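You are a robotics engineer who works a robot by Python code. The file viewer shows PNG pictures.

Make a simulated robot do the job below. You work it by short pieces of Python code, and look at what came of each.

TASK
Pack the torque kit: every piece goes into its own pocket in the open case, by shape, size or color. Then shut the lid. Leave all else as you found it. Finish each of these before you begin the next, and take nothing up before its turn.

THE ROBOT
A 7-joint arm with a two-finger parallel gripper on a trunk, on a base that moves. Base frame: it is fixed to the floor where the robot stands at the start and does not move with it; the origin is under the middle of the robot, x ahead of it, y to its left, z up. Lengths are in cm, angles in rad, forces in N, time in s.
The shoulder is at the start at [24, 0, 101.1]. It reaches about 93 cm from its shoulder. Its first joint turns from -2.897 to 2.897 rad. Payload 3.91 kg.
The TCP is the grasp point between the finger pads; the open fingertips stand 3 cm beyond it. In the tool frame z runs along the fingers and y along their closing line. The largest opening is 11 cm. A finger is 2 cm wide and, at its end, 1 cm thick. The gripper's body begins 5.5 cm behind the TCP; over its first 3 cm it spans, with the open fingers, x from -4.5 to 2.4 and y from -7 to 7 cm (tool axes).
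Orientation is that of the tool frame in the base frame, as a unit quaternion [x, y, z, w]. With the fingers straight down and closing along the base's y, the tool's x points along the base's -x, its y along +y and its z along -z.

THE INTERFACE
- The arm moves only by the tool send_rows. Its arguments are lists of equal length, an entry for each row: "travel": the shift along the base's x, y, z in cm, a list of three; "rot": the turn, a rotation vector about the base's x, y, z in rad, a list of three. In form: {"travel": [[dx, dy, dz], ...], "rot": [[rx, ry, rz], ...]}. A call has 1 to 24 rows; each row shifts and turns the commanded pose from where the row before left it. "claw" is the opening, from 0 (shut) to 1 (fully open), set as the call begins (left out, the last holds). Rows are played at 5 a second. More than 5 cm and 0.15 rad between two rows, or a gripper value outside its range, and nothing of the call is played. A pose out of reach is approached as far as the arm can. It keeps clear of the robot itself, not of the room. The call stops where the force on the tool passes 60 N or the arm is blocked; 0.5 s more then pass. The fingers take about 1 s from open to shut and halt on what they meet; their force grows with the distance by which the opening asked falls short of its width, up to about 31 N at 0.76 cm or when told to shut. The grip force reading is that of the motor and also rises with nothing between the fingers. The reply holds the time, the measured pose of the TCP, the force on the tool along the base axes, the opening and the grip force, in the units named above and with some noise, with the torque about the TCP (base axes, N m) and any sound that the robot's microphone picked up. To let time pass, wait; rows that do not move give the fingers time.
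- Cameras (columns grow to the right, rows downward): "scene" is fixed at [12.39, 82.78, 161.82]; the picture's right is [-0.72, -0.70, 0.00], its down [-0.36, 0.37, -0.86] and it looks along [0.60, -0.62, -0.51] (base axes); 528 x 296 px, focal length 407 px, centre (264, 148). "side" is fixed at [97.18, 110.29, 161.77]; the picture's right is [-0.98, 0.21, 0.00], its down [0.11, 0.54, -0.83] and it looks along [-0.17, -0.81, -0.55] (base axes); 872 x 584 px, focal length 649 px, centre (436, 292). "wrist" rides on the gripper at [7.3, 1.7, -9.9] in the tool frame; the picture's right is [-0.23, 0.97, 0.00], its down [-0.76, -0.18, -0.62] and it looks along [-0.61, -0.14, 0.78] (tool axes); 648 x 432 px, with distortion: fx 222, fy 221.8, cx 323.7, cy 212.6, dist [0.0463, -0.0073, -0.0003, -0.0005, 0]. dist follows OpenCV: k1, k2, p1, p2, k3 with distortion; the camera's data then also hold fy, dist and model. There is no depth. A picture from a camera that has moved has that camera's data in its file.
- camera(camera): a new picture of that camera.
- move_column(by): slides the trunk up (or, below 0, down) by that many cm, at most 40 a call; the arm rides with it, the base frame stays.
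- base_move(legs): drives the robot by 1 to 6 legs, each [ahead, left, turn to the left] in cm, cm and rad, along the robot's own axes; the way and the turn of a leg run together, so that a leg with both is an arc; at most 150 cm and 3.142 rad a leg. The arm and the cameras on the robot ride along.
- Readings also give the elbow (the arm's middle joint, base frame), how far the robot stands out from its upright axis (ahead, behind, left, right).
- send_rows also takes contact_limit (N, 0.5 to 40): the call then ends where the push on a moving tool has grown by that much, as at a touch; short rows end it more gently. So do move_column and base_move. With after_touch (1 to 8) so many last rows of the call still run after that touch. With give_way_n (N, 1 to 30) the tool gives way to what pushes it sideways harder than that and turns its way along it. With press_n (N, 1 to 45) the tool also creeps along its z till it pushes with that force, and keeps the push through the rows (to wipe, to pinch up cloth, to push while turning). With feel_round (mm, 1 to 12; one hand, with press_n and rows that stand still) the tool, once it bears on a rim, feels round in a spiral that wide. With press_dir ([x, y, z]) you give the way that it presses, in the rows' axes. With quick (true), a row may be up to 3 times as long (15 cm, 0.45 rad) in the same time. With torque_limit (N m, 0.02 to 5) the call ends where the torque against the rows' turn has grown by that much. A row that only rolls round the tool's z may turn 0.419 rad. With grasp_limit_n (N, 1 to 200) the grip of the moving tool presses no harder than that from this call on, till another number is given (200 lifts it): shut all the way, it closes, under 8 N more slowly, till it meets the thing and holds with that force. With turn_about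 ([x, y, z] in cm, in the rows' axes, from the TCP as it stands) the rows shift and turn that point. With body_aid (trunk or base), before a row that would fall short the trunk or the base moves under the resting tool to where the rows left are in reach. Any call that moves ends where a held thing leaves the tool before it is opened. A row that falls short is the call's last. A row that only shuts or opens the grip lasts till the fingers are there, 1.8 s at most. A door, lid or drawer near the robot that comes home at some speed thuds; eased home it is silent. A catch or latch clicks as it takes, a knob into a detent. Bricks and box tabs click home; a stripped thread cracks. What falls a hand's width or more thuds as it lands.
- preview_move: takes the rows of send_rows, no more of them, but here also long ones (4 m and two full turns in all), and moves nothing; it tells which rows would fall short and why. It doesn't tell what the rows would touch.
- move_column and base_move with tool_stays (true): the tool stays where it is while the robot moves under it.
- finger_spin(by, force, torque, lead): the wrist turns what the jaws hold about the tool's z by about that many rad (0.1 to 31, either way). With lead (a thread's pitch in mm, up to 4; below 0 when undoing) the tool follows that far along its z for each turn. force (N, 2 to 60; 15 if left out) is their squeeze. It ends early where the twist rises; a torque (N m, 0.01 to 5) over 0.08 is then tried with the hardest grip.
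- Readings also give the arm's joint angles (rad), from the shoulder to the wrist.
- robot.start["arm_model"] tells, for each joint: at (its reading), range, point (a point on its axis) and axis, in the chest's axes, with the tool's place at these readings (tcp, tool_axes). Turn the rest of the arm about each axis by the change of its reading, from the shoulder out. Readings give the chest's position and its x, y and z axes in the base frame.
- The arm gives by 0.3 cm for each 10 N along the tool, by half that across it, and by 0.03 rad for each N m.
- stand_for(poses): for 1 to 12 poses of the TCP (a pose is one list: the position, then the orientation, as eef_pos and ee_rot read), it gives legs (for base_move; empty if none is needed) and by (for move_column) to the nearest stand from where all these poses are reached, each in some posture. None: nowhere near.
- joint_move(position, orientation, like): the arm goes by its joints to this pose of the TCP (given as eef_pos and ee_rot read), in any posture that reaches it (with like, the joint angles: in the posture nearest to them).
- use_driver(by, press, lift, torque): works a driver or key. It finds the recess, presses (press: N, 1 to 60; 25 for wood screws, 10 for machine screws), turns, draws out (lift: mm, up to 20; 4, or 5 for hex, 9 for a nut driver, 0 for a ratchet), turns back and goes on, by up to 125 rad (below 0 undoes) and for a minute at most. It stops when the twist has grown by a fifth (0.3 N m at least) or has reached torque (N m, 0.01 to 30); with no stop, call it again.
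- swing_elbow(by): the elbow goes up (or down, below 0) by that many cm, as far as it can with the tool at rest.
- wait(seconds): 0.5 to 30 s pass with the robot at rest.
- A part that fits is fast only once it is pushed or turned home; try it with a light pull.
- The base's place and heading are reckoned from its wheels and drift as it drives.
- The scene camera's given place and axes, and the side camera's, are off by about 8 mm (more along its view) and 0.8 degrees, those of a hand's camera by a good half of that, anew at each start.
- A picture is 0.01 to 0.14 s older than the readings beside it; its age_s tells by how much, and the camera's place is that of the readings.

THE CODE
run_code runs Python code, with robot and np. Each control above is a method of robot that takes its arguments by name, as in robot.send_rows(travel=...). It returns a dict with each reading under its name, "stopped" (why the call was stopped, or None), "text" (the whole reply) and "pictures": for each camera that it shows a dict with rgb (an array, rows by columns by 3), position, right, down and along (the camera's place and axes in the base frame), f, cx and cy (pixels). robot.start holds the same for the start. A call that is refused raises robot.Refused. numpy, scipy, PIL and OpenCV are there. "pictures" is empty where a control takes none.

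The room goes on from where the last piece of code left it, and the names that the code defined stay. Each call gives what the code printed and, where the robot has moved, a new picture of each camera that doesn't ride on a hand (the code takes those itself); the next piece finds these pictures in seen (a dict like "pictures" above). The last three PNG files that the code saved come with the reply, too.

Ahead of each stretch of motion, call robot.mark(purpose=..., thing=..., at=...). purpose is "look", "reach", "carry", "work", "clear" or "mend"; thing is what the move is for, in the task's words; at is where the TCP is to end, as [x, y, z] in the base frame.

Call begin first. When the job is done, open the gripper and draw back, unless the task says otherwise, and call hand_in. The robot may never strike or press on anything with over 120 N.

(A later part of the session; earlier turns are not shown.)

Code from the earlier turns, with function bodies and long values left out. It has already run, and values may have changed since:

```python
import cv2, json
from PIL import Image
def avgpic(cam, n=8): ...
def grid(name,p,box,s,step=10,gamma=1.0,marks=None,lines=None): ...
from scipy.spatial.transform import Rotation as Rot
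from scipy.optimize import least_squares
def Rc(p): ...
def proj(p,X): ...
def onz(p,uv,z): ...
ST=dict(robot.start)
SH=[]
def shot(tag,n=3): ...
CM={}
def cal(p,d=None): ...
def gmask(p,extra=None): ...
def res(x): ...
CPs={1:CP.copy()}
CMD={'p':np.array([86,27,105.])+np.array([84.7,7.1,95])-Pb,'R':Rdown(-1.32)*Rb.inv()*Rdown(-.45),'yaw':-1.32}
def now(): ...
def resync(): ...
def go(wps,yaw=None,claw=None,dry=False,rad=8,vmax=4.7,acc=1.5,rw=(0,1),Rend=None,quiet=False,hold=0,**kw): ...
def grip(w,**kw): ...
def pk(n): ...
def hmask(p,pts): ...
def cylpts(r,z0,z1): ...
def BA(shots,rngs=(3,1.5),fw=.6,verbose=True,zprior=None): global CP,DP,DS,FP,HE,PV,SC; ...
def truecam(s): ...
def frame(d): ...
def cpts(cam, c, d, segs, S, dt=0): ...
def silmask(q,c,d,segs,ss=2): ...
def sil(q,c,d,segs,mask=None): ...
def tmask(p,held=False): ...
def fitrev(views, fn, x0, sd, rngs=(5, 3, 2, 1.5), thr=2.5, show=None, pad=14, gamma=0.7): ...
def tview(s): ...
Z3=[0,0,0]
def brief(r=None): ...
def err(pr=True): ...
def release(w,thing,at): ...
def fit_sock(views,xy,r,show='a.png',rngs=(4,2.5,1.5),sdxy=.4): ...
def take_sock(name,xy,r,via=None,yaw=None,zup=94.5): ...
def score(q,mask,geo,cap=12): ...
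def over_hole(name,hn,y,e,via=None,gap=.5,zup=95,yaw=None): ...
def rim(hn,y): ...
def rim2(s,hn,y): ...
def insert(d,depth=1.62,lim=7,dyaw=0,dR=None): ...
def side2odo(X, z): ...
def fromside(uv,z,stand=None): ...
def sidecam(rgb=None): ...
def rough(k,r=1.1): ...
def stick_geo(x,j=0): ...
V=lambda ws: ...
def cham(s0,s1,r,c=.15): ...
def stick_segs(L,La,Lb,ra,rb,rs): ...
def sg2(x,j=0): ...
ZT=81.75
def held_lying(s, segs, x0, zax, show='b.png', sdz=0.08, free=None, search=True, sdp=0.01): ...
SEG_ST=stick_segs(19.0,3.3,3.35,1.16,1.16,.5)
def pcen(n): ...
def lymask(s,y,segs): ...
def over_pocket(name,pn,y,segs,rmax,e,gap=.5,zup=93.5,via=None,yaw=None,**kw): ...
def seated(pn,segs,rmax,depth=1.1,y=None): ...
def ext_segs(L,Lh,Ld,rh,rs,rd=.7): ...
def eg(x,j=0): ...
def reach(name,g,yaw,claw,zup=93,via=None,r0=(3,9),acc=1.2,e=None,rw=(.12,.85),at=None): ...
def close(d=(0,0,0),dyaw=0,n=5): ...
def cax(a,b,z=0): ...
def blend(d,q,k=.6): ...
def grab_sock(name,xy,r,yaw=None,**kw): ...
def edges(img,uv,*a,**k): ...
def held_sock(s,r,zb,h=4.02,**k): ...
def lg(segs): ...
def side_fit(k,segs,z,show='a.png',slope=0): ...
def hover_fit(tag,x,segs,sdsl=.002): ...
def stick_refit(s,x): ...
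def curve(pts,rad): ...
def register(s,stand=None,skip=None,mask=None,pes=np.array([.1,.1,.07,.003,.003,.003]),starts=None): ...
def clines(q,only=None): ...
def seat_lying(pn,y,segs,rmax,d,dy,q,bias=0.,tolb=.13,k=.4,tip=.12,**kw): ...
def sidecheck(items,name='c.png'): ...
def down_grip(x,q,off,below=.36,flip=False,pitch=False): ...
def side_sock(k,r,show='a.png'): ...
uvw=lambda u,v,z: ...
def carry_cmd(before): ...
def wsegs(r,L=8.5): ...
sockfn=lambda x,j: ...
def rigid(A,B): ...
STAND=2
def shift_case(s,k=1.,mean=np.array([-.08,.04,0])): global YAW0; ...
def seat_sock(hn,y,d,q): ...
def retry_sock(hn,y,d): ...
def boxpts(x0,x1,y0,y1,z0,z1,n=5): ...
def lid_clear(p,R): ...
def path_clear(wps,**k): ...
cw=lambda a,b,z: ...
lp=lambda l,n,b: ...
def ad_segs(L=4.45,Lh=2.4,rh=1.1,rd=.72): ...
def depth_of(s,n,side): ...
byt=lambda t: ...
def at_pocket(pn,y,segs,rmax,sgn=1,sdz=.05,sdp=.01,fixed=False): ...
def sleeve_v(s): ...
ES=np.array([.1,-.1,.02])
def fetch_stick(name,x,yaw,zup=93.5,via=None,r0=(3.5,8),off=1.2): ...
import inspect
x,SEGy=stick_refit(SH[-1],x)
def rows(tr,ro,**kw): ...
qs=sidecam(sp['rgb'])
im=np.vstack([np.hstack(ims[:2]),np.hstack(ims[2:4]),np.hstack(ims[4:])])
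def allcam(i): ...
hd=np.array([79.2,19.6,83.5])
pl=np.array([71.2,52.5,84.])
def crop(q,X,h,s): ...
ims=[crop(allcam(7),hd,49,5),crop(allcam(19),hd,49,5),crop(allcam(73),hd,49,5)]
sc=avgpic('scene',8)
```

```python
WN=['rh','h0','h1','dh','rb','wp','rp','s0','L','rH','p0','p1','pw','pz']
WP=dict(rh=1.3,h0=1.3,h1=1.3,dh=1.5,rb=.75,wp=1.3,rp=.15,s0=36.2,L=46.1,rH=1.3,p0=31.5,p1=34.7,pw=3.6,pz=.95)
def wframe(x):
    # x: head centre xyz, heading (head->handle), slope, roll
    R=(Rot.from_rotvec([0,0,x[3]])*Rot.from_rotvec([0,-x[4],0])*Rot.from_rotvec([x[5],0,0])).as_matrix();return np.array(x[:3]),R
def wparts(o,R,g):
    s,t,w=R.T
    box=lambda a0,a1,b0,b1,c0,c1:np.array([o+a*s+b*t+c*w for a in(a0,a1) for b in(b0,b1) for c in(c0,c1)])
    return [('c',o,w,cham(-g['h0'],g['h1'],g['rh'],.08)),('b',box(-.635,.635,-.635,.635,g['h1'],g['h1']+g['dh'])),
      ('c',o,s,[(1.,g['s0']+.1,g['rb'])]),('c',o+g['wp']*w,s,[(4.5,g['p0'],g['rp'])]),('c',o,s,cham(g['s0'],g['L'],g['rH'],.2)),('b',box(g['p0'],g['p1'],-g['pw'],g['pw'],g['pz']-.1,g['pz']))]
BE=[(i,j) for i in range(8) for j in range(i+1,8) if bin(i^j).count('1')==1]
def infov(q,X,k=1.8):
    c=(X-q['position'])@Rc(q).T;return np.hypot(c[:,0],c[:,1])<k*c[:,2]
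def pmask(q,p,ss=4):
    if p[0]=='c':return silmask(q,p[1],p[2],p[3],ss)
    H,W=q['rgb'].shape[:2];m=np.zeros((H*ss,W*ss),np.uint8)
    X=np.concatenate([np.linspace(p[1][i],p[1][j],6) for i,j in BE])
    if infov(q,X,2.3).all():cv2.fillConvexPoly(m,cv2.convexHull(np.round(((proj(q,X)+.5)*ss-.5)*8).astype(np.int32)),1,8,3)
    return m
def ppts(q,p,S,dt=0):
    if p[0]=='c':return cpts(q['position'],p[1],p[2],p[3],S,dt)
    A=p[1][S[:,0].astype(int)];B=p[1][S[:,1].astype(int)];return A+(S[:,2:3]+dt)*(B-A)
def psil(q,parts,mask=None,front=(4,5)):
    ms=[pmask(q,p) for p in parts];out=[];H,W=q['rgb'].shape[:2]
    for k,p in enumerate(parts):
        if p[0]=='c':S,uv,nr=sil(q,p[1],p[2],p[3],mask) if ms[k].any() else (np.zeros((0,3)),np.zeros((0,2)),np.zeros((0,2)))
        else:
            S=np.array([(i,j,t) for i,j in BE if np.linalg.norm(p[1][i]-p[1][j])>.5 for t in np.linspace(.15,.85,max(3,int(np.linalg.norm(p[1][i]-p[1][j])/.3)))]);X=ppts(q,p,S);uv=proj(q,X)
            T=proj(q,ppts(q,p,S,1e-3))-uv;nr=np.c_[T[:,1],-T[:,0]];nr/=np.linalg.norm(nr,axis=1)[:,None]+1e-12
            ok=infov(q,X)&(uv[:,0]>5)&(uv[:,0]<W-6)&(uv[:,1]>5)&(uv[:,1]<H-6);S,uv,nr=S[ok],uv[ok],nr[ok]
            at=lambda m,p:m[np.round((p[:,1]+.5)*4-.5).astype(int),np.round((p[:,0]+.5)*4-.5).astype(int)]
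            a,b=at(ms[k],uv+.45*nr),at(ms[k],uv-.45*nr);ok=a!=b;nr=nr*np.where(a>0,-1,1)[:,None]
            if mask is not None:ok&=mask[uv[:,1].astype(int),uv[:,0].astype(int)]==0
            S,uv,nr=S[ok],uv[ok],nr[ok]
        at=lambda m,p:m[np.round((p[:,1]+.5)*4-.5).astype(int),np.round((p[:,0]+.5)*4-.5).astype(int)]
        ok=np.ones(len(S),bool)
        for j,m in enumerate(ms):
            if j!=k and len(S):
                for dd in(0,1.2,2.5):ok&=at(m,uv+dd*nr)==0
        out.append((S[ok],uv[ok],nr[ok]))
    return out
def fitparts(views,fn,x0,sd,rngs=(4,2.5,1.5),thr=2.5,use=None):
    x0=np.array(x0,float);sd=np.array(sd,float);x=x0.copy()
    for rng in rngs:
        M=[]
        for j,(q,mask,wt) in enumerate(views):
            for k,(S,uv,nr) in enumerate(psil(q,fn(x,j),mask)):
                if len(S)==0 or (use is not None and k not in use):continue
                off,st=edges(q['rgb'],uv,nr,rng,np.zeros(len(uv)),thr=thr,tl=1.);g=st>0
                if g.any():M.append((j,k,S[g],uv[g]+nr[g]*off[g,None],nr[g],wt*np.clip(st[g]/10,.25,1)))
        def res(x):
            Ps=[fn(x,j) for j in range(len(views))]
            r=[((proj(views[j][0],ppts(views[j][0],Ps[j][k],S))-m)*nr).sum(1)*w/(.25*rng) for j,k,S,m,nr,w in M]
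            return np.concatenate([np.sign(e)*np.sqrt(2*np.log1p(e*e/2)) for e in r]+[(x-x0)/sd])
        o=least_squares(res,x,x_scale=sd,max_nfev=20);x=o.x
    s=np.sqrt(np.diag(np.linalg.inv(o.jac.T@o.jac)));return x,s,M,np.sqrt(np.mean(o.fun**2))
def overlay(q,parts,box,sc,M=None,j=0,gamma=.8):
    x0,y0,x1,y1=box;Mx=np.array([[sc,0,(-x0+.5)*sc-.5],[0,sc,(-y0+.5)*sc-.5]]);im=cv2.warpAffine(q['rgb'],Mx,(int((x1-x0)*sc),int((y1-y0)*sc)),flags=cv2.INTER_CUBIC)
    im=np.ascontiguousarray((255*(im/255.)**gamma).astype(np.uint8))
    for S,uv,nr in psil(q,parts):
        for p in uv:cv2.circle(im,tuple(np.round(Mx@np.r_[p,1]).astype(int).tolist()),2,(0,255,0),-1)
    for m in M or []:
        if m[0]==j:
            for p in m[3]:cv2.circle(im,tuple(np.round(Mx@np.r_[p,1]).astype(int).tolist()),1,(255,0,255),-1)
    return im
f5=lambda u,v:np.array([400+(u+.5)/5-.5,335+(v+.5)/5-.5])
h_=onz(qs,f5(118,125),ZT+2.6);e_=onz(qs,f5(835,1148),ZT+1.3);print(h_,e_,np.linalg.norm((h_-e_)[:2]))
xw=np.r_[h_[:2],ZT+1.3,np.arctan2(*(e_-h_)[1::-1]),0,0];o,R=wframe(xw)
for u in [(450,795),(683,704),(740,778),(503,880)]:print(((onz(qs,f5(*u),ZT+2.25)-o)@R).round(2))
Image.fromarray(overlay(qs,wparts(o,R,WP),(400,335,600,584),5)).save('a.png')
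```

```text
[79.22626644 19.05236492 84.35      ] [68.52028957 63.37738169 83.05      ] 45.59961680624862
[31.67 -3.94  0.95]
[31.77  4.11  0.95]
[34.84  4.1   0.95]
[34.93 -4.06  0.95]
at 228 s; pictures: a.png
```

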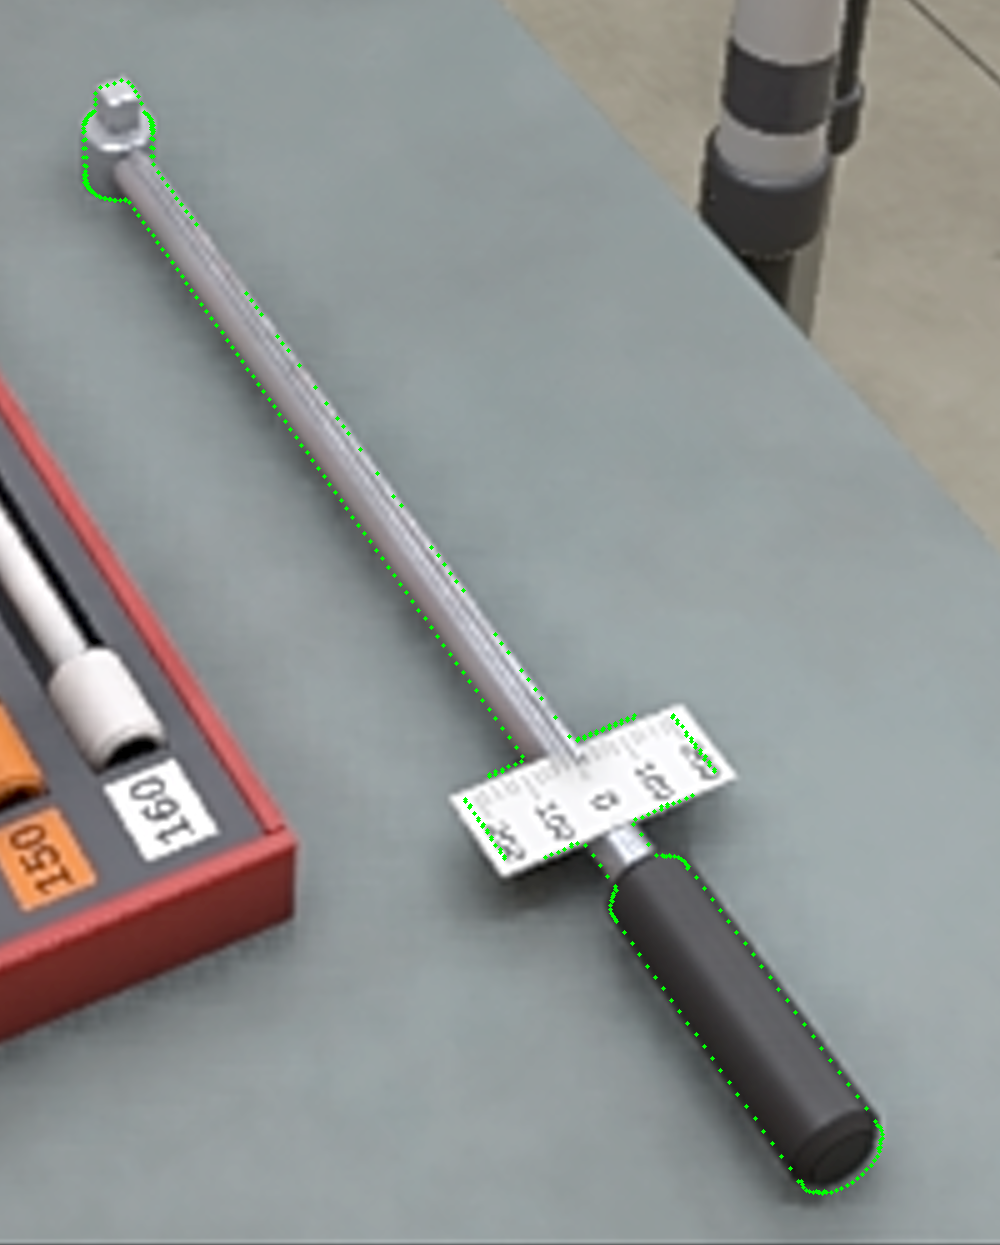

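```python
WP.update(pw=4.0,p0=31.7,p1=34.85,L=45.85,s0=36.0)
VI=[0,7,19,73,13,76,77,84,91,102]
views=[(qs,None,1.5)]+[(allcam(i),tmask(SH[i]),.6) for i in VI]
nv=len(views)
def fn(x,j):
    g=dict(zip(WN,x[6:6+len(WN)]));xx=x[:6].copy();xx[2]=ZT+g['h0']+x[2];o,R=wframe(xx)
    if j>0:o=o+x[6+len(WN)+3*(j-1):][:3]
    return wparts(o,R,g)
x0=np.r_[xw[:2],0,xw[3:],[WP[k] for k in WN],np.zeros(3*(nv-1))]
sd=np.r_[.3,.3,.03,.01,.002,.01,[.1,.06,.15,.15,.08,.2,.03,.3,.3,.08,.3,.3,.1,.15],np.tile([.07,.07,.05],nv-1)]
x,s,M,r=fitparts(views,fn,x0,sd)
print(x[:6].round(4),s[:6].round(3),r);print({k:(round(a,2),round(b,2)) for k,a,b in zip(WN,x[6:],s[6:])});print(x[6+len(WN):].reshape(-1,3).round(2))
Image.fromarray(overlay(qs,fn(x,0),(400,335,600,584),5,M,0)).save('a.png')
ims=[]
for j,X in((2,hd),(3,hd),(4,hd),(6,[76,33,83.]),(8,[75,36,83.]),(1,hd)):
    u=proj(views[j][0],np.array(X)).astype(int);ims.append(overlay(views[j][0],fn(x,j),(u[0]-48,u[1]-48,u[0]+48,u[1]+48),5,M,j))
Image.fromarray(np.vstack([np.hstack(ims[:3]),np.hstack(ims[3:])])).save('b.png')
```

```text
[79.2045 18.9517 -0.0302  1.807  -0.0021 -0.0572] [0.008 0.024 0.02  0.    0.001 0.003] 0.8578334189168957
{'rh': (np.float64(1.35), np.float64(0.01)), 'h0': (np.float64(1.46), np.float64(0.01)), 'h1': (np.float64(1.27), np.float64(0.02)), 'dh': (np.float64(1.47), np.float64(0.02)), 'rb': (np.float64(0.68), np.float64(0.0)), 'wp': (np.float64(1.26), np.float64(0.01)), 'rp': (np.float64(0.11), np.float64(0.0)), 's0': (np.float64(36.24), np.float64(0.03)), 'L': (np.float64(45.95), np.float64(0.02)), 'rH': (np.float64(1.41), np.float64(0.0)), 'p0': (np.float64(31.73), np.float64(0.03)), 'p1': (np.float64(34.76), np.float64(0.03)), 'pw': (np.float64(4.14), np.float64(0.01)), 'pz': (np.float64(0.87), np.float64(0.02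))}
[[ 0.11  0.04 -0.  ]
 [ 0.09 -0.03 -0.07]
 [ 0.02 -0.04 -0.16]
 [ 0.05  0.03 -0.04]
 [ 0.13  0.03  0.01]
 [ 0.09  0.02 -0.07]
 [ 0.14  0.04 -0.02]
 [ 0.17  0.04  0.11]
 [-0.02 -0.    0.01]
 [ 0.01  0.   -0.06]]
at 228 s; pictures: a.png, b.png
```

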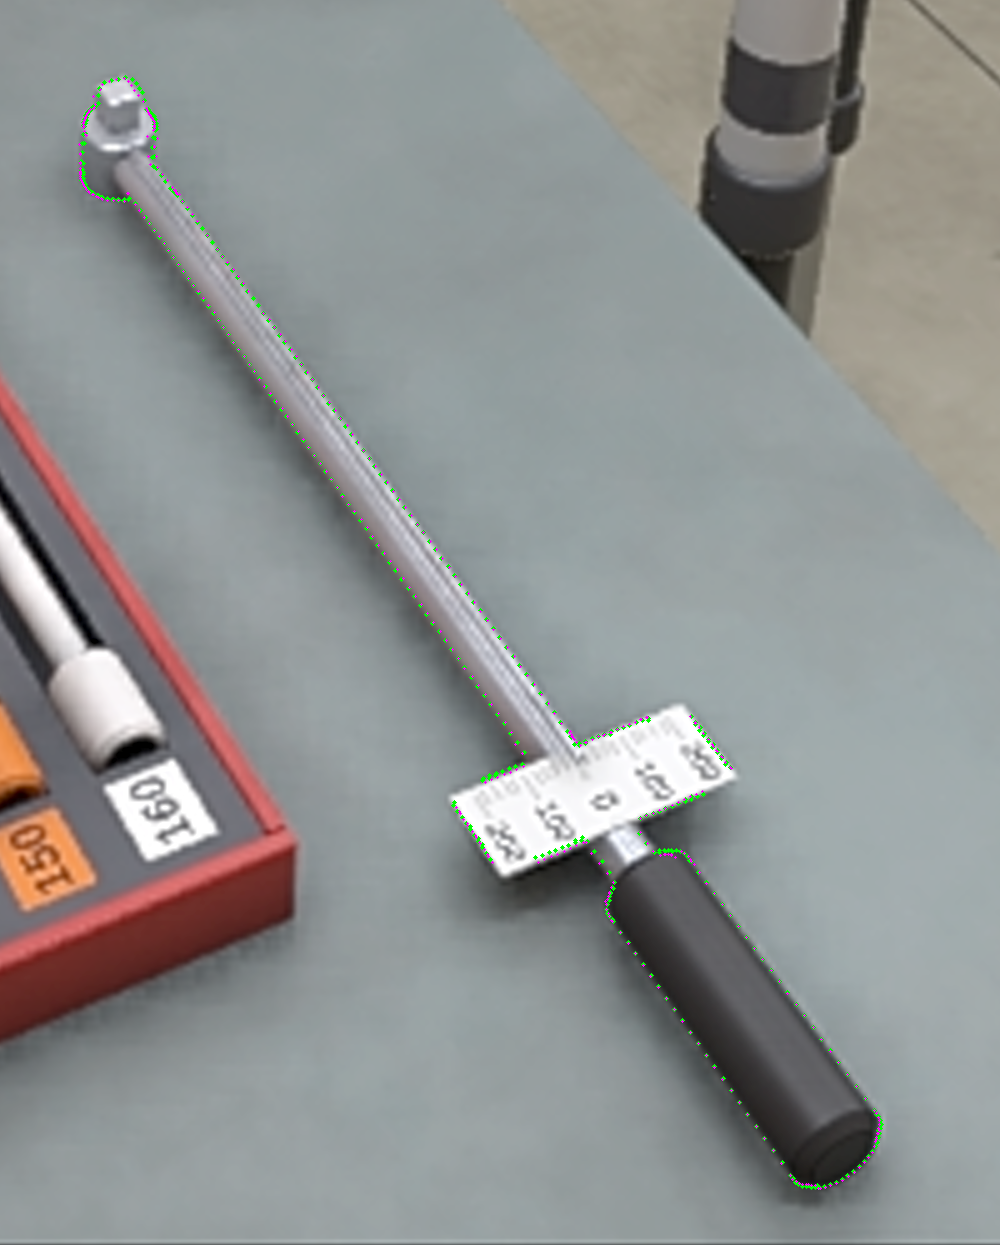

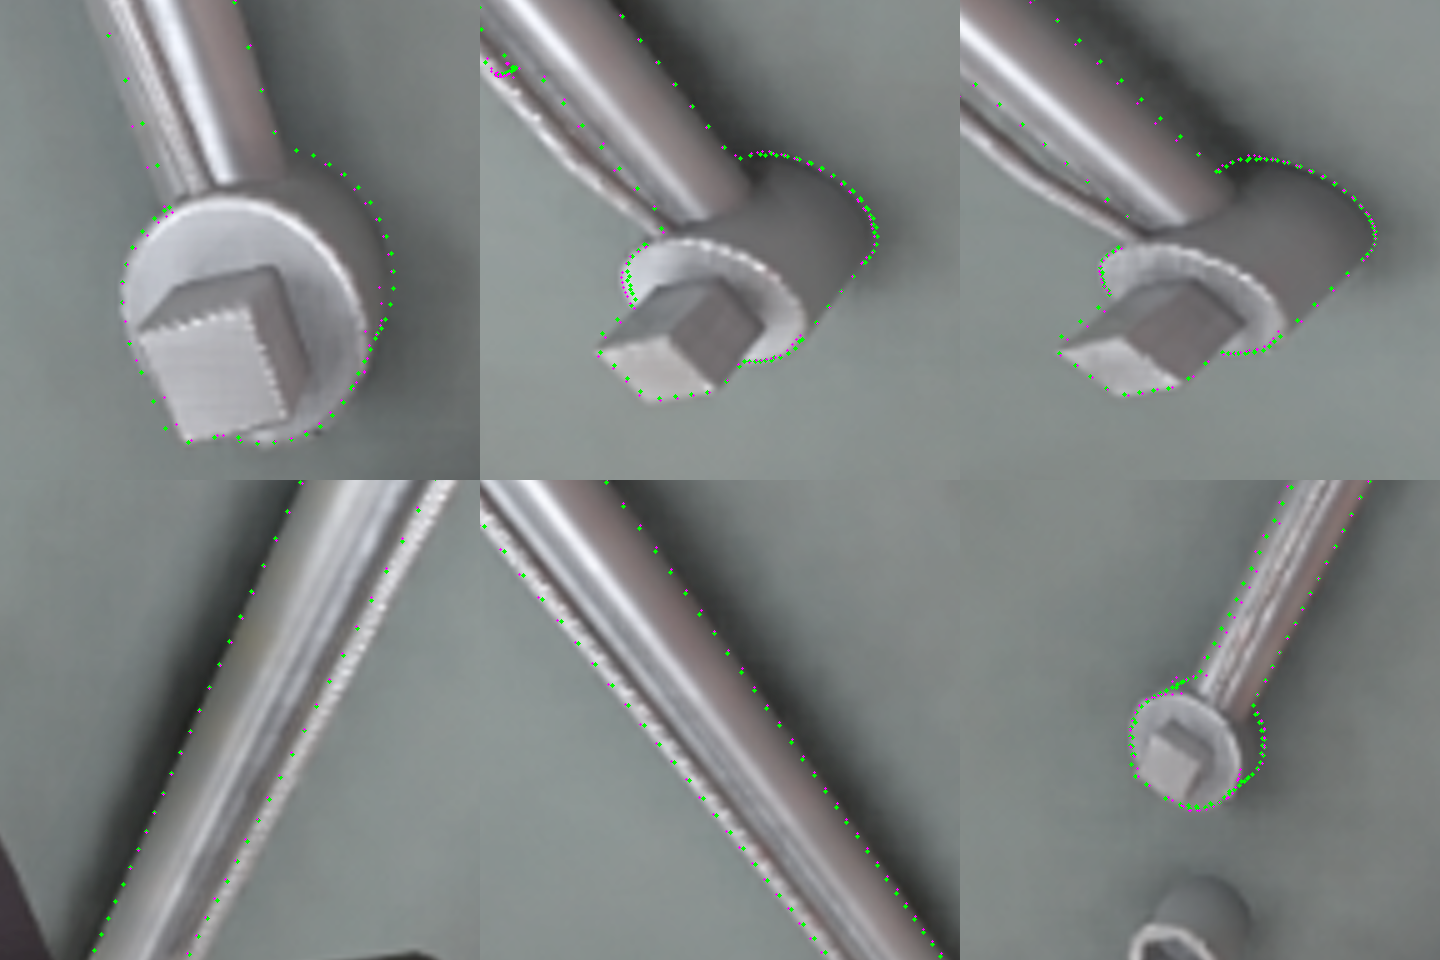

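```python
print(pk('st_green'),pk('st_white'),pk('Wred'))
sd[5]=.002;sd[4]=.001
x,s,M,r=fitparts(views,fn,np.r_[x[:4],0,0,x[6:6+len(WN)],np.zeros(3*(nv-1))],sd,rngs=(2.5,1.5))
print(x[:6].round(4),s[:6].round(3),r);print({k:(round(float(a),2)) for k,a,b in zip(WN,x[6:],s[6:])});print(x[6+len(WN):].reshape(-1,3).round(2))
xwf=x.copy()
G=np.r_[x[:2]+20.6*np.array([np.cos(x[3]),np.sin(x[3])]),85.4];PL=cw(24.98,30.63,87.3);print(G,PL)
def pv(seq):
    p=CMD['p'];y=CMD['yaw'];T=[];Rr=[]
    for P_,Y,n in seq:
        for i in range(n):T.append(list(map(float,(np.array(P_)-p)/n)));Rr.append([0,0,float((Y-y)/n)])
        p=np.array(P_);y=Y
    return robot.preview_move(travel=T,rot=Rr)['text']
up=np.array([0,0,9])
print('A-',pv([(G+up,-1.335,3),(G,-1.335,1),(G+up,-1.335,1),(PL+up,-4.462,16),(PL,-4.462,3)]))
print('A+',pv([(G+up,-1.335,3),(G,-1.335,1),(G+up,-1.335,1),(PL+up,1.821,16),(PL,1.821,3)]))
print('B-',pv([(G+up,-4.477,10),(G,-4.477,2),(G+up,-4.477,1),(PL+up,-1.32,10),(PL,-1.32,1)]))
print('B+',pv([(G+up,1.807,10),(G,1.807,2),(G+up,1.807,1),(PL+up,-1.32,10),(PL,-1.32,1)]))
```

```text
[17.05019419 19.48881282 33.41284501 52.60108635] [ 1.8369771   4.27594731 33.40910978 52.59612267] [ 9.19323826 12.28148036  2.74941886 11.4430659 ]
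[79.2002 18.9393 -0.0695  1.806  -0.0004 -0.0095] [0.008 0.024 0.02  0.    0.001 0.002] 0.8832880147653943
{'rh': 1.36, 'h0': 1.5, 'h1': 1.2, 'dh': 1.5, 'rb': 0.69, 'wp': 1.36, 'rp': 0.1, 's0': 36.3, 'L': 46.0, 'rH': 1.41, 'p0': 31.87, 'p1': 34.9, 'pw': 4.04, 'pz': 0.92}
[[ 0.1   0.04  0.  ]
 [ 0.08 -0.01 -0.03]
 [ 0.05  0.04  0.  ]
 [ 0.02  0.03 -0.02]
 [ 0.18  0.05  0.08]
 [-0.02 -0.01 -0.12]
 [ 0.16  0.03 -0.1 ]
 [ 0.12  0.03  0.04]
 [-0.01 -0.   -0.06]
 [ 0.01 -0.   -0.12]]
[74.39870245 38.97190861 85.4       ] [111.43334881  32.66737524  87.3       ]
A- every row is in reach
A+ would fall short: row 19, 20, 21, 22, 23, 24 (row 19: joint 7 at its end (1 is at the shoulder); short by 1.5 cm and 0.14 rad; another posture of the arm reaches the last pose; with body_aid the robot looks for a place from which the rows are in reach)
B- would fall short: row 10, 11, 12, 13, 14 (row 10: joint 2, 7 at its end (1 is at the shoulder); short by 2.6 cm and 0.332 rad; another posture of the arm reaches the last pose; with body_aid the robot looks for a place from which the rows are in reach)
B+ every row is in reach
at 228 s; pictures: scene, side
```

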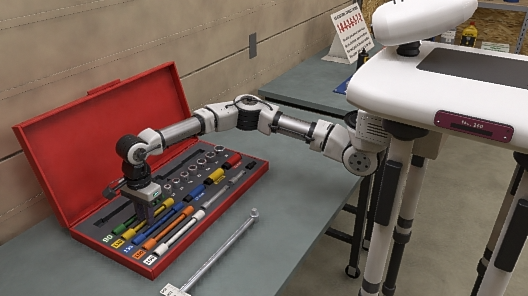

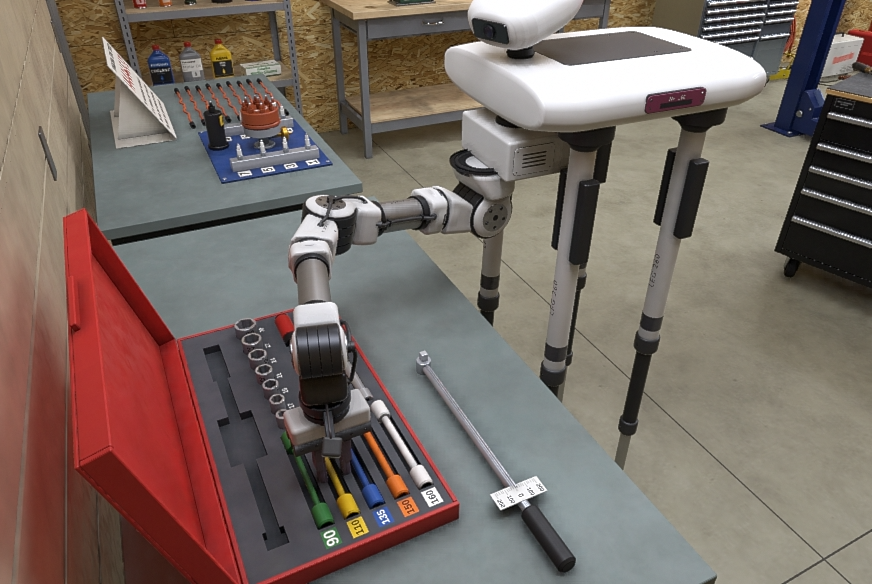

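```python
WP.update(rh=1.37,h0=1.42,h1=1.28,dh=1.5,rb=.71,wp=1.33,rp=.11,s0=36.25,L=46.05,rH=1.4,p0=31.85,p1=34.88,pw=4.04,pz=.92)
XW=np.array([79.26,18.96,ZT+1.41,1.806,0,0])
G=np.r_[XW[:2]+20.6*np.array([np.cos(XW[3]),np.sin(XW[3])]),85.4]
reach('torque wrench',G+[0,0,2.6],XW[3]-np.pi,3.8,zup=92.5,at=G,r0=(3,7))
s=shot('wrench hover',4);q=register(s)
fn=lambda x,j:wparts(*wframe(np.r_[XW[:2]+20.6*np.array([np.cos(XW[3]),np.sin(XW[3])])+x[0]*np.array([-np.sin(XW[3]),np.cos(XW[3])])-20.6*np.array([np.cos(XW[3]+x[1]),np.sin(XW[3]+x[1])]),XW[2],XW[3]+x[1],0,0]),dict(WP,rb=WP['rb']+x[2]))
x,s_,M,r=fitparts([(q,tmask(s),1)],fn,[0,0,0],[.2,.02,.05]);print(x,s_,r)
Image.fromarray(overlay(q,fn(x,0),(150,0,648,330),3,M)).save('a.png')
```

```text
10 rows t 230.3 p [74.22 39.07 87.92] w 3.83 F [0.4, -0.4, 0.4] T [-0.01, 0.01, 0.01] elbow [92.39, 8.07, 111.46] q [-0.17  1.86 -1.6   1.85 -1.3   1.47  0.4 ] cz 101.16 
reg n 0 nb 0 rms px 0.00 pe [0. 0. 0. 0. 0. 0.] tool [74.33 39.2  87.91] err [-0.03  0.07 -0.12] [-0.0021 -0.0051 -0.0043]
[-0.15400487  0.00248024  0.02839366] [0.00340349 0.00062362 0.00300787] 0.4131130144923917
at 230 s; pictures: scene, side, a.png
```

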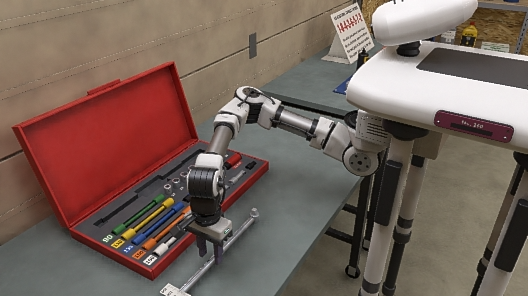

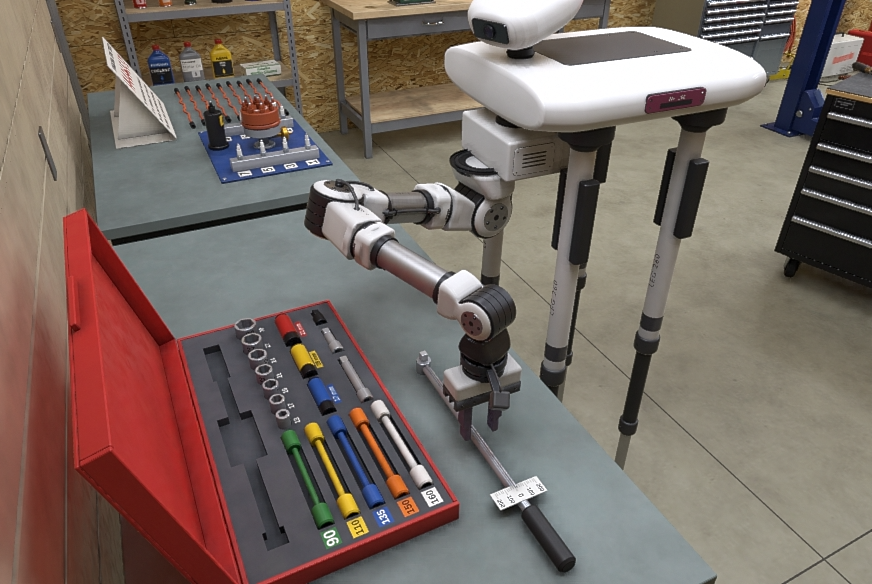

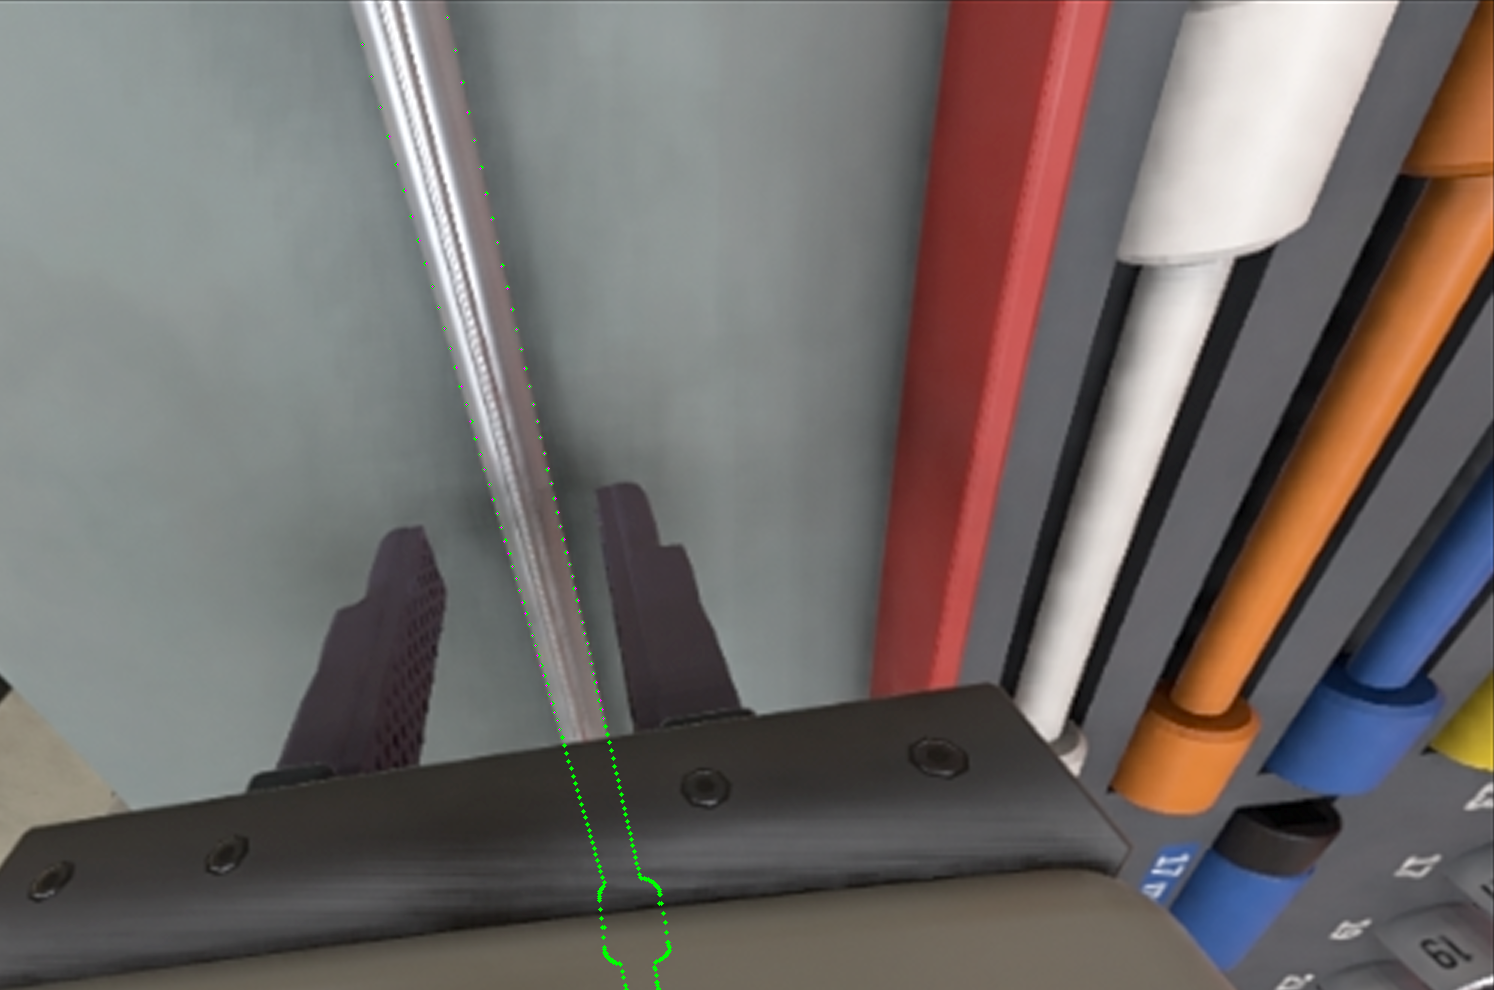

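```python
sidecheck([('st_yellow',SEGy,0.0),('st_blue',SEG_ST,0.0),('st_green',SEG_ST,0.0)],'c.png')
hdg=XW[3]+x[1];Gt=np.r_[G[:2]+x[0]*np.array([-np.sin(XW[3]),np.cos(XW[3])]),85.38]
e=.6*(q['t']-CMD['p'])+.4*ES;e[2]=-.08
go([Gt-e],yaw=hdg-np.pi+.002,acc=.6)
F0=np.array(ST['force']);T0=np.array(ST['ft_torque'])
s=shot('wrench pre',4);SPRE=s;print(cal(s)['t'])
grip(0)
s=shot('wrench held',4);q=register(s);SHELD=s
x,s_,M,r=fitparts([(q,tmask(s),1)],fn,[-.15,0,0.03],[.2,.02,.05]);print(x,s_,r)
Image.fromarray(overlay(q,fn(x,0),(150,0,648,330),3,M)).save('a.png')
```

```text
st_yellow fit [-0.006  0.042 -0.036 -0.001 -0.003] sd [0.017 0.064 0.075 0.001 0.002] n [221] rms 0.87
st_blue fit [ 0.024  0.026 -0.069  0.002 -0.005] sd [0.02  0.064 0.075 0.001 0.002] n [213] rms 1.14
st_green fit [ 0.035  0.087  0.064  0.001 -0.003] sd [0.013 0.066 0.077 0.001 0.002] n [200] rms 1.04
4 rows t 231.4 p [74.73 38.79 85.45] w 3.83 F [-0.7, -0.7, 0.1] T [0.02, -0.03, 0.0] elbow [93.07, 8.2, 110.18] q [-0.17  1.83 -1.64  1.87 -1.35  1.44  0.41] cz 101.16 
[74.65295236 39.10365839 85.41107803]
grip -> w 1.41 gf 31.1 F [-1.2, -0.2, -0.8] T [0.02, 0.01, 0.08] t 232.2 None
reg n 0 nb 0 rms px 0.00 pe [0. 0. 0. 0. 0. 0.] tool [74.62 39.09 85.43] err [ 0.04  0.07 -0.03] [-0.0018 -0.0036 -0.008 ]
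[-0.16380508  0.00105029  0.03282298] [0.00576672 0.00093242 0.00311636] 0.2697198794662103
at 232 s; pictures: scene, side, c.png, a.png
```

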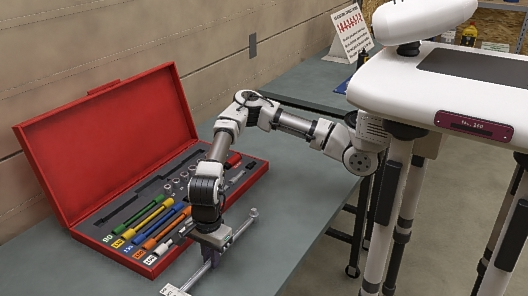

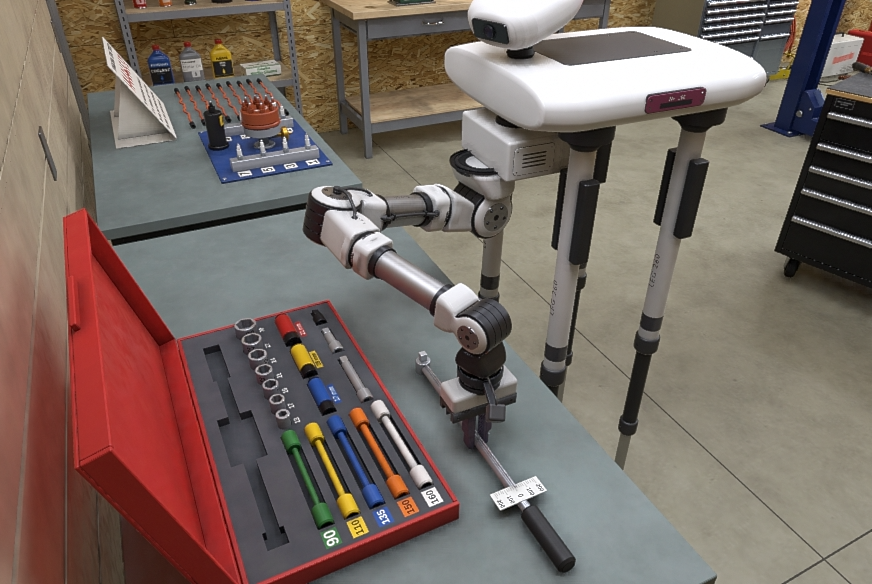

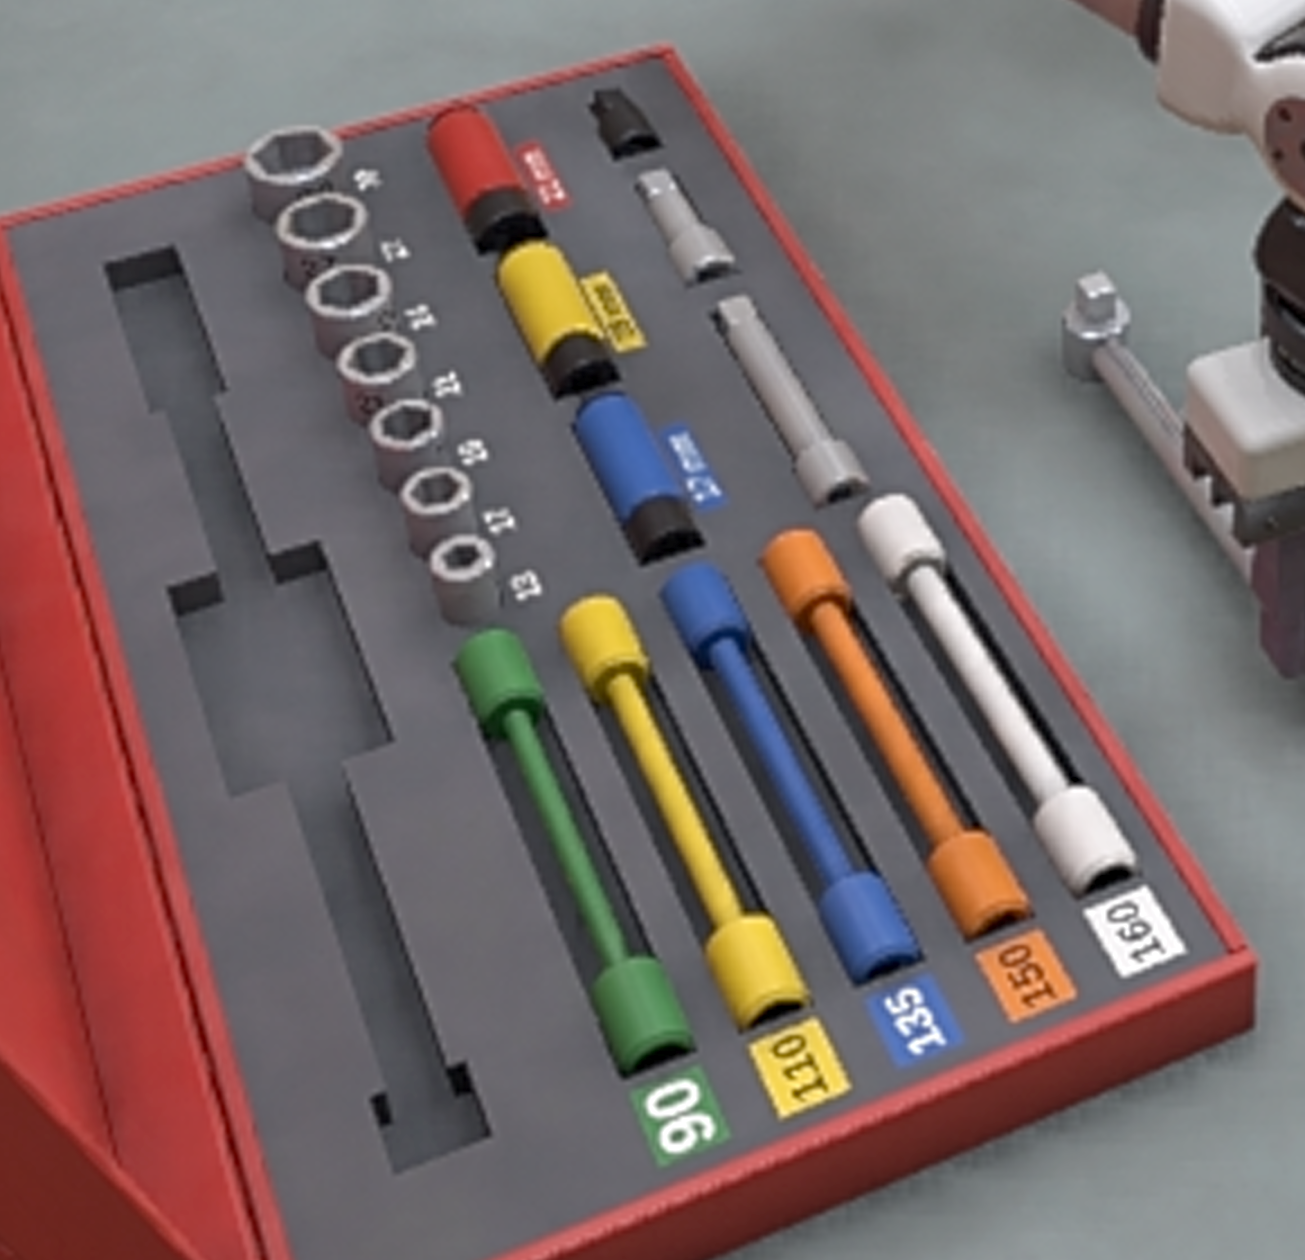

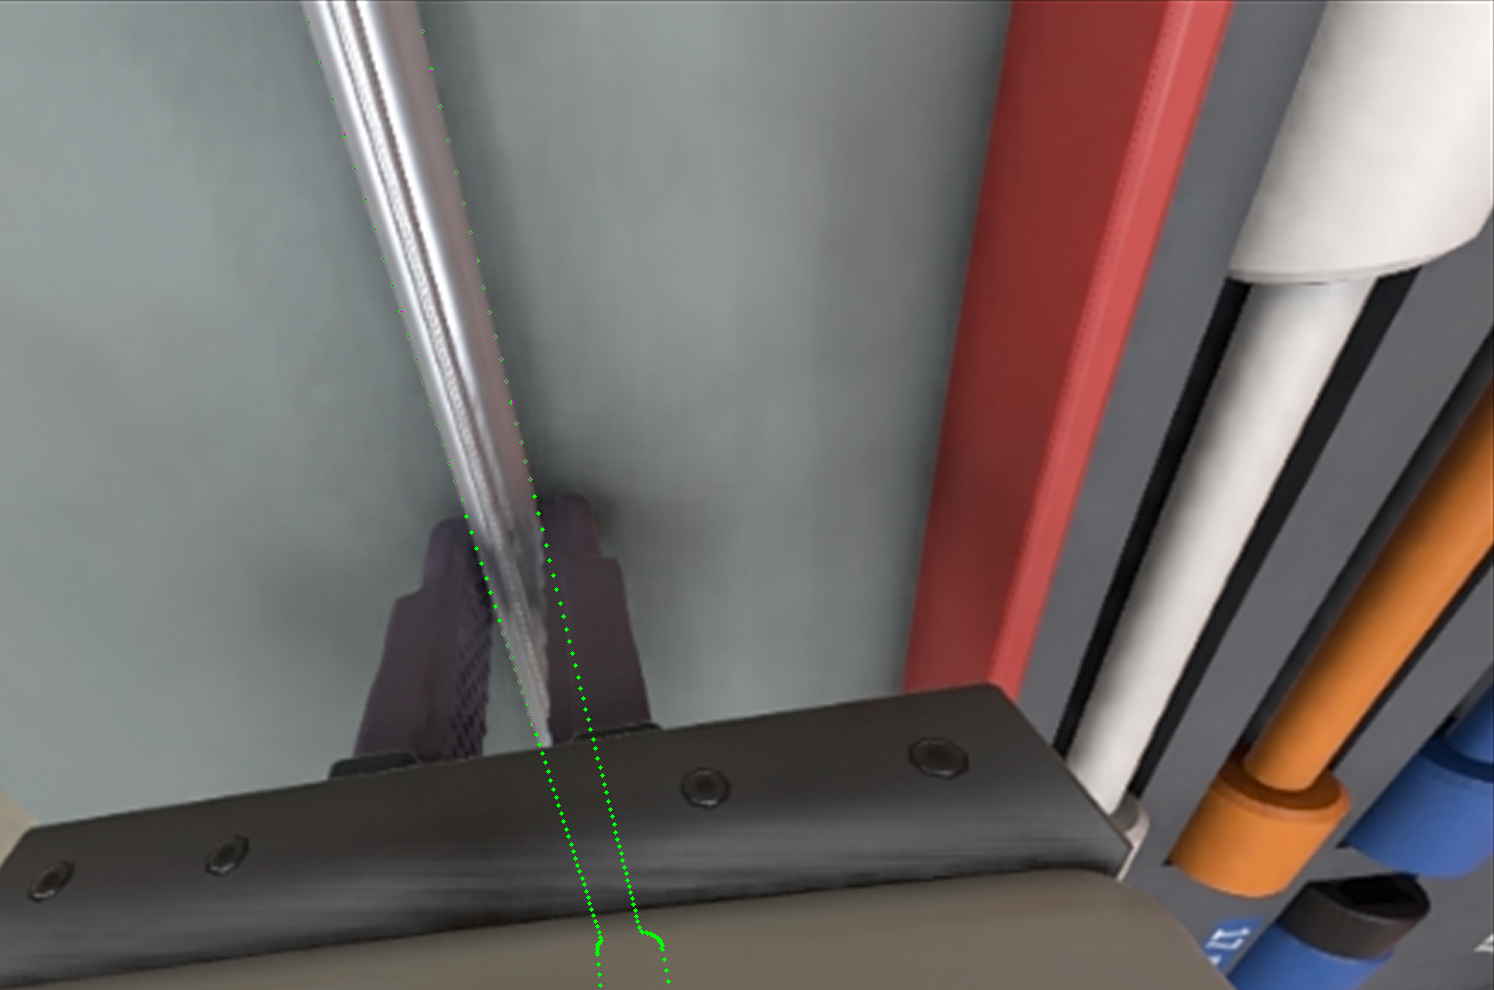

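```python
qH=q
o_,R_=wframe(np.r_[XW[:2]+20.6*np.array([np.cos(XW[3]),np.sin(XW[3])])+x[0]*np.array([-np.sin(XW[3]),np.cos(XW[3])])-20.6*np.array([np.cos(XW[3]+x[1]),np.sin(XW[3]+x[1])]),XW[2],XW[3]+x[1],0,0])
oT=q['Rm'].T@(o_-q['t']);RTw=q['Rm'].T@R_;print('in hand',oT.round(3),RTw.round(4))
robot.mark(purpose='carry',thing='torque wrench',at=[float(v) for v in cw(24.98,30.6,87.25)])
r=rows([[0,0,.4],[0,0,.9],[0,0,1.1],[0,0,.6]],[Z3]*4);brief(r)
print(r['text'][:900])
sp=avgpic('side',4);qs=sidecam(sp['rgb']);s=shot('wrench lifted',3);q=cal(s)
Image.fromarray(overlay(qs,wparts(q['t']+q['Rm']@oT,q['Rm']@RTw,WP),(400,325,600,584),4.5)).save('a.png')
```

```text
in hand [-20.654   0.068   2.325] [[ 1.     -0.0046 -0.0026]
 [-0.0046 -1.      0.0031]
 [-0.0026 -0.003  -1.    ]]
t 233.6 p [74.59 38.7  88.5 ] w 1.43 F [0.4, -0.3, -6.9] T [-0.29, -0.02, -0.01] elbow [92.92, 7.76, 111.21] q [-0.16  1.85 -1.57  1.86 -1.31  1.49  0.4 ] cz 101.2 
time: 233.6
eef_pos: [74.59, 38.7, 88.5]
ee_rot: [0.622, 0.783, 0.0, 0.002]
force: [0.4, -0.3, -6.9]
ft_torque: [-0.29, -0.02, -0.01]
gripper_width: 1.43
gripper_force: 31.1
joint angles: [-0.155, 1.848, -1.574, 1.861, -1.307, 1.494, 0.403]
elbow: [92.92, 7.76, 111.21]
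joints allow a turn about the tool's z of: [2.618, -3.316]
trunk travel left (down, up): [-52.7, 15.6]
robot x, y, heading: [38.66, -11.88, 0.193]
stands out: [64.9, 34.0, 53.0, 34.0]
chest position: [51.93, -9.48, 101.2]
chest axes: [[0.9805, 0.1964, -0.0003], [-0.1964, 0.9805, -0.0002], [0.0003, 0.0003, 1.0]]
at 234 s; pictures: scene, side, a.png
```

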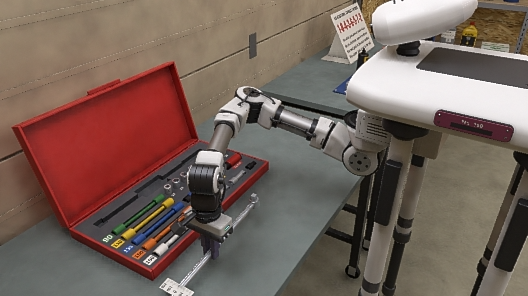

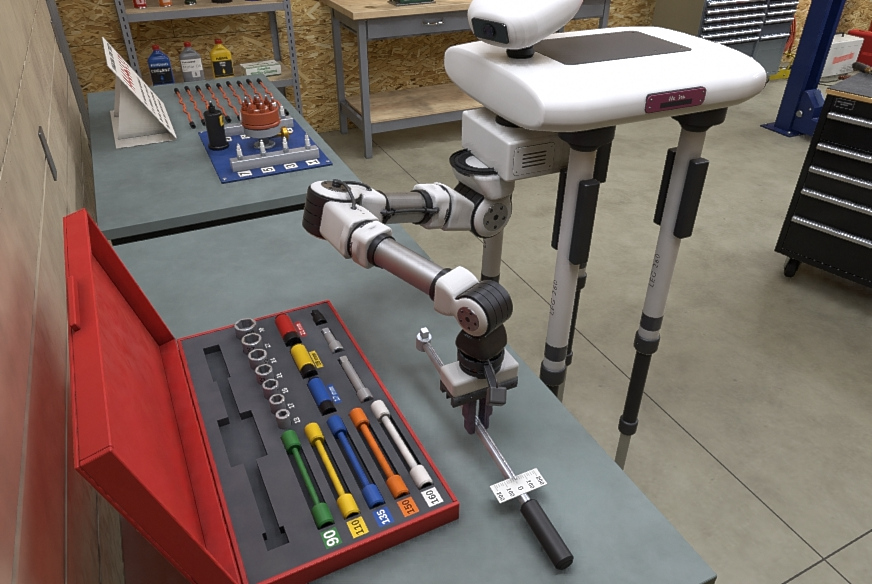

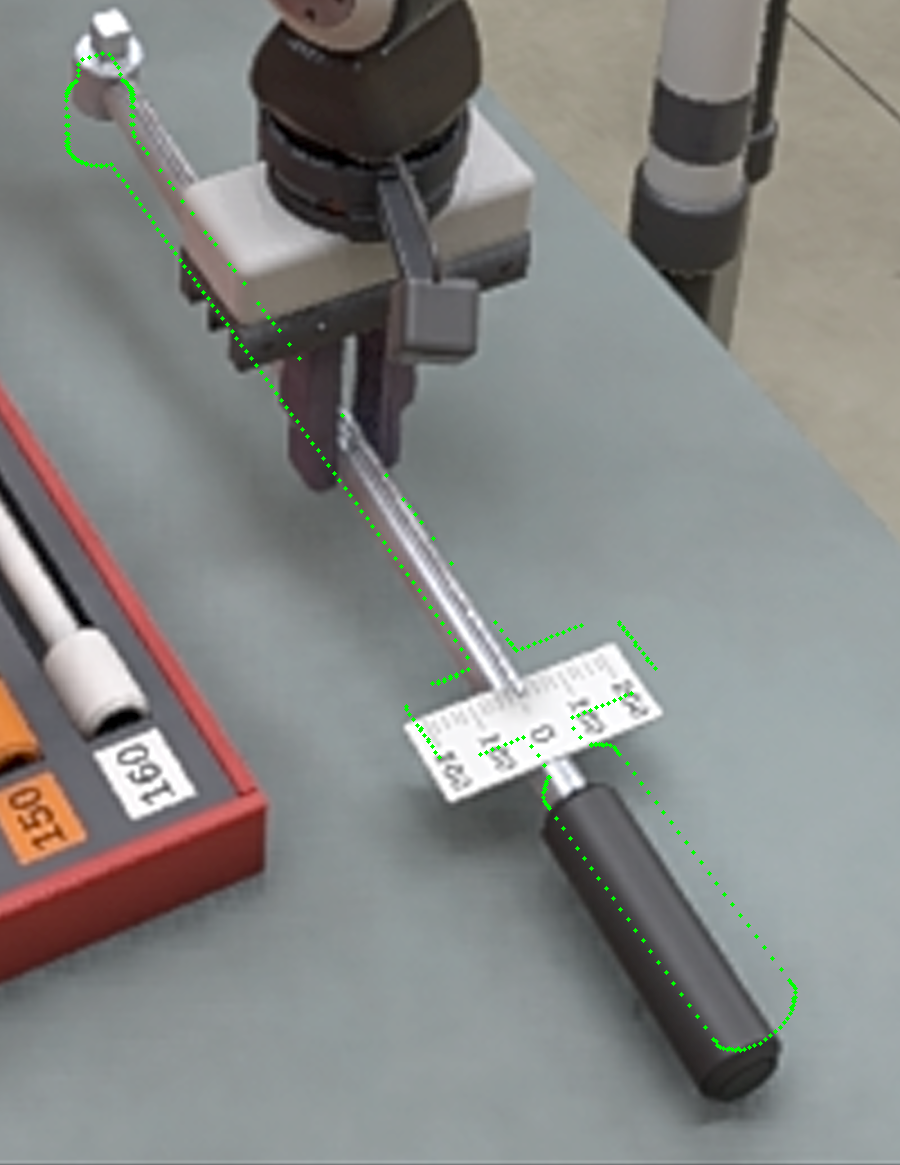

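```python
def inhand(x,q,sg):
    # x: ds,dy,dz,yaw,pitch,roll in the tool frame; sg: s of the grasp
    R=(Rot.from_rotvec([0,0,x[3]])*Rot.from_rotvec([0,x[4],0])*Rot.from_rotvec([np.pi+x[5],0,0])).as_matrix()
    o=np.array([x[0],x[1],2.27+x[2]])-sg*R[:,0];return q['t']+q['Rm']@o,q['Rm']@R
def handmask(qc,q,w=1.5):
    m=np.zeros(qc['rgb'].shape[:2],np.uint8)
    for X in ([(a,b,c) for a in(-1.3,1.3) for b in(-w/2-2.2,w/2+2.2) for c in(-6,3.3)],[(a,b,c) for a in(-5,3) for b in(-7.3,7.3) for c in(-5,-12)],[(a,b,c) for a in(-5.5,5.5) for b in(-5.5,5.5) for c in(-11,-27)],[(a,b,c) for a in(3,10) for b in(-.8,4.2) for c in(-8,-15)]):
        cv2.fillConvexPoly(m,cv2.convexHull(np.round(proj(qc,q['t']+np.array(X)@q['Rm'].T)).astype(np.int32)),1)
    return m
fnh=lambda x,j:wparts(*inhand(x,q,20.65),WP)
x,s_,M,r=fitparts([(qs,handmask(qs,q),1)],fnh,[0,0,0,0,-.115,0],[.15,.1,.03,.01,.03,.05],rngs=(5,3,2,1.5));print(x.round(3),s_.round(3),r)
o_,R_=inhand(x,q,20.65);print('handle end underside above bench',(o_+45.85*R_[:,0]-1.4*R_[:,2])[2]-ZT,'slope',R_[2,0])
Image.fromarray(overlay(qs,fnh(x,0),(400,325,600,584),4.5,M)).save('a.png')
grid('b.png',q,(100,0,560,300),2.5,step=0,gamma=.8)
```

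```text
[ 0.057 -0.2    0.015 -0.001 -0.114 -0.012] [0.023 0.016 0.027 0.001 0.001 0.004] 0.6708501236341867
handle end underside above bench 0.08877569210126524 slope -0.11707635502496556
at 234 s; pictures: a.png, b.png
```

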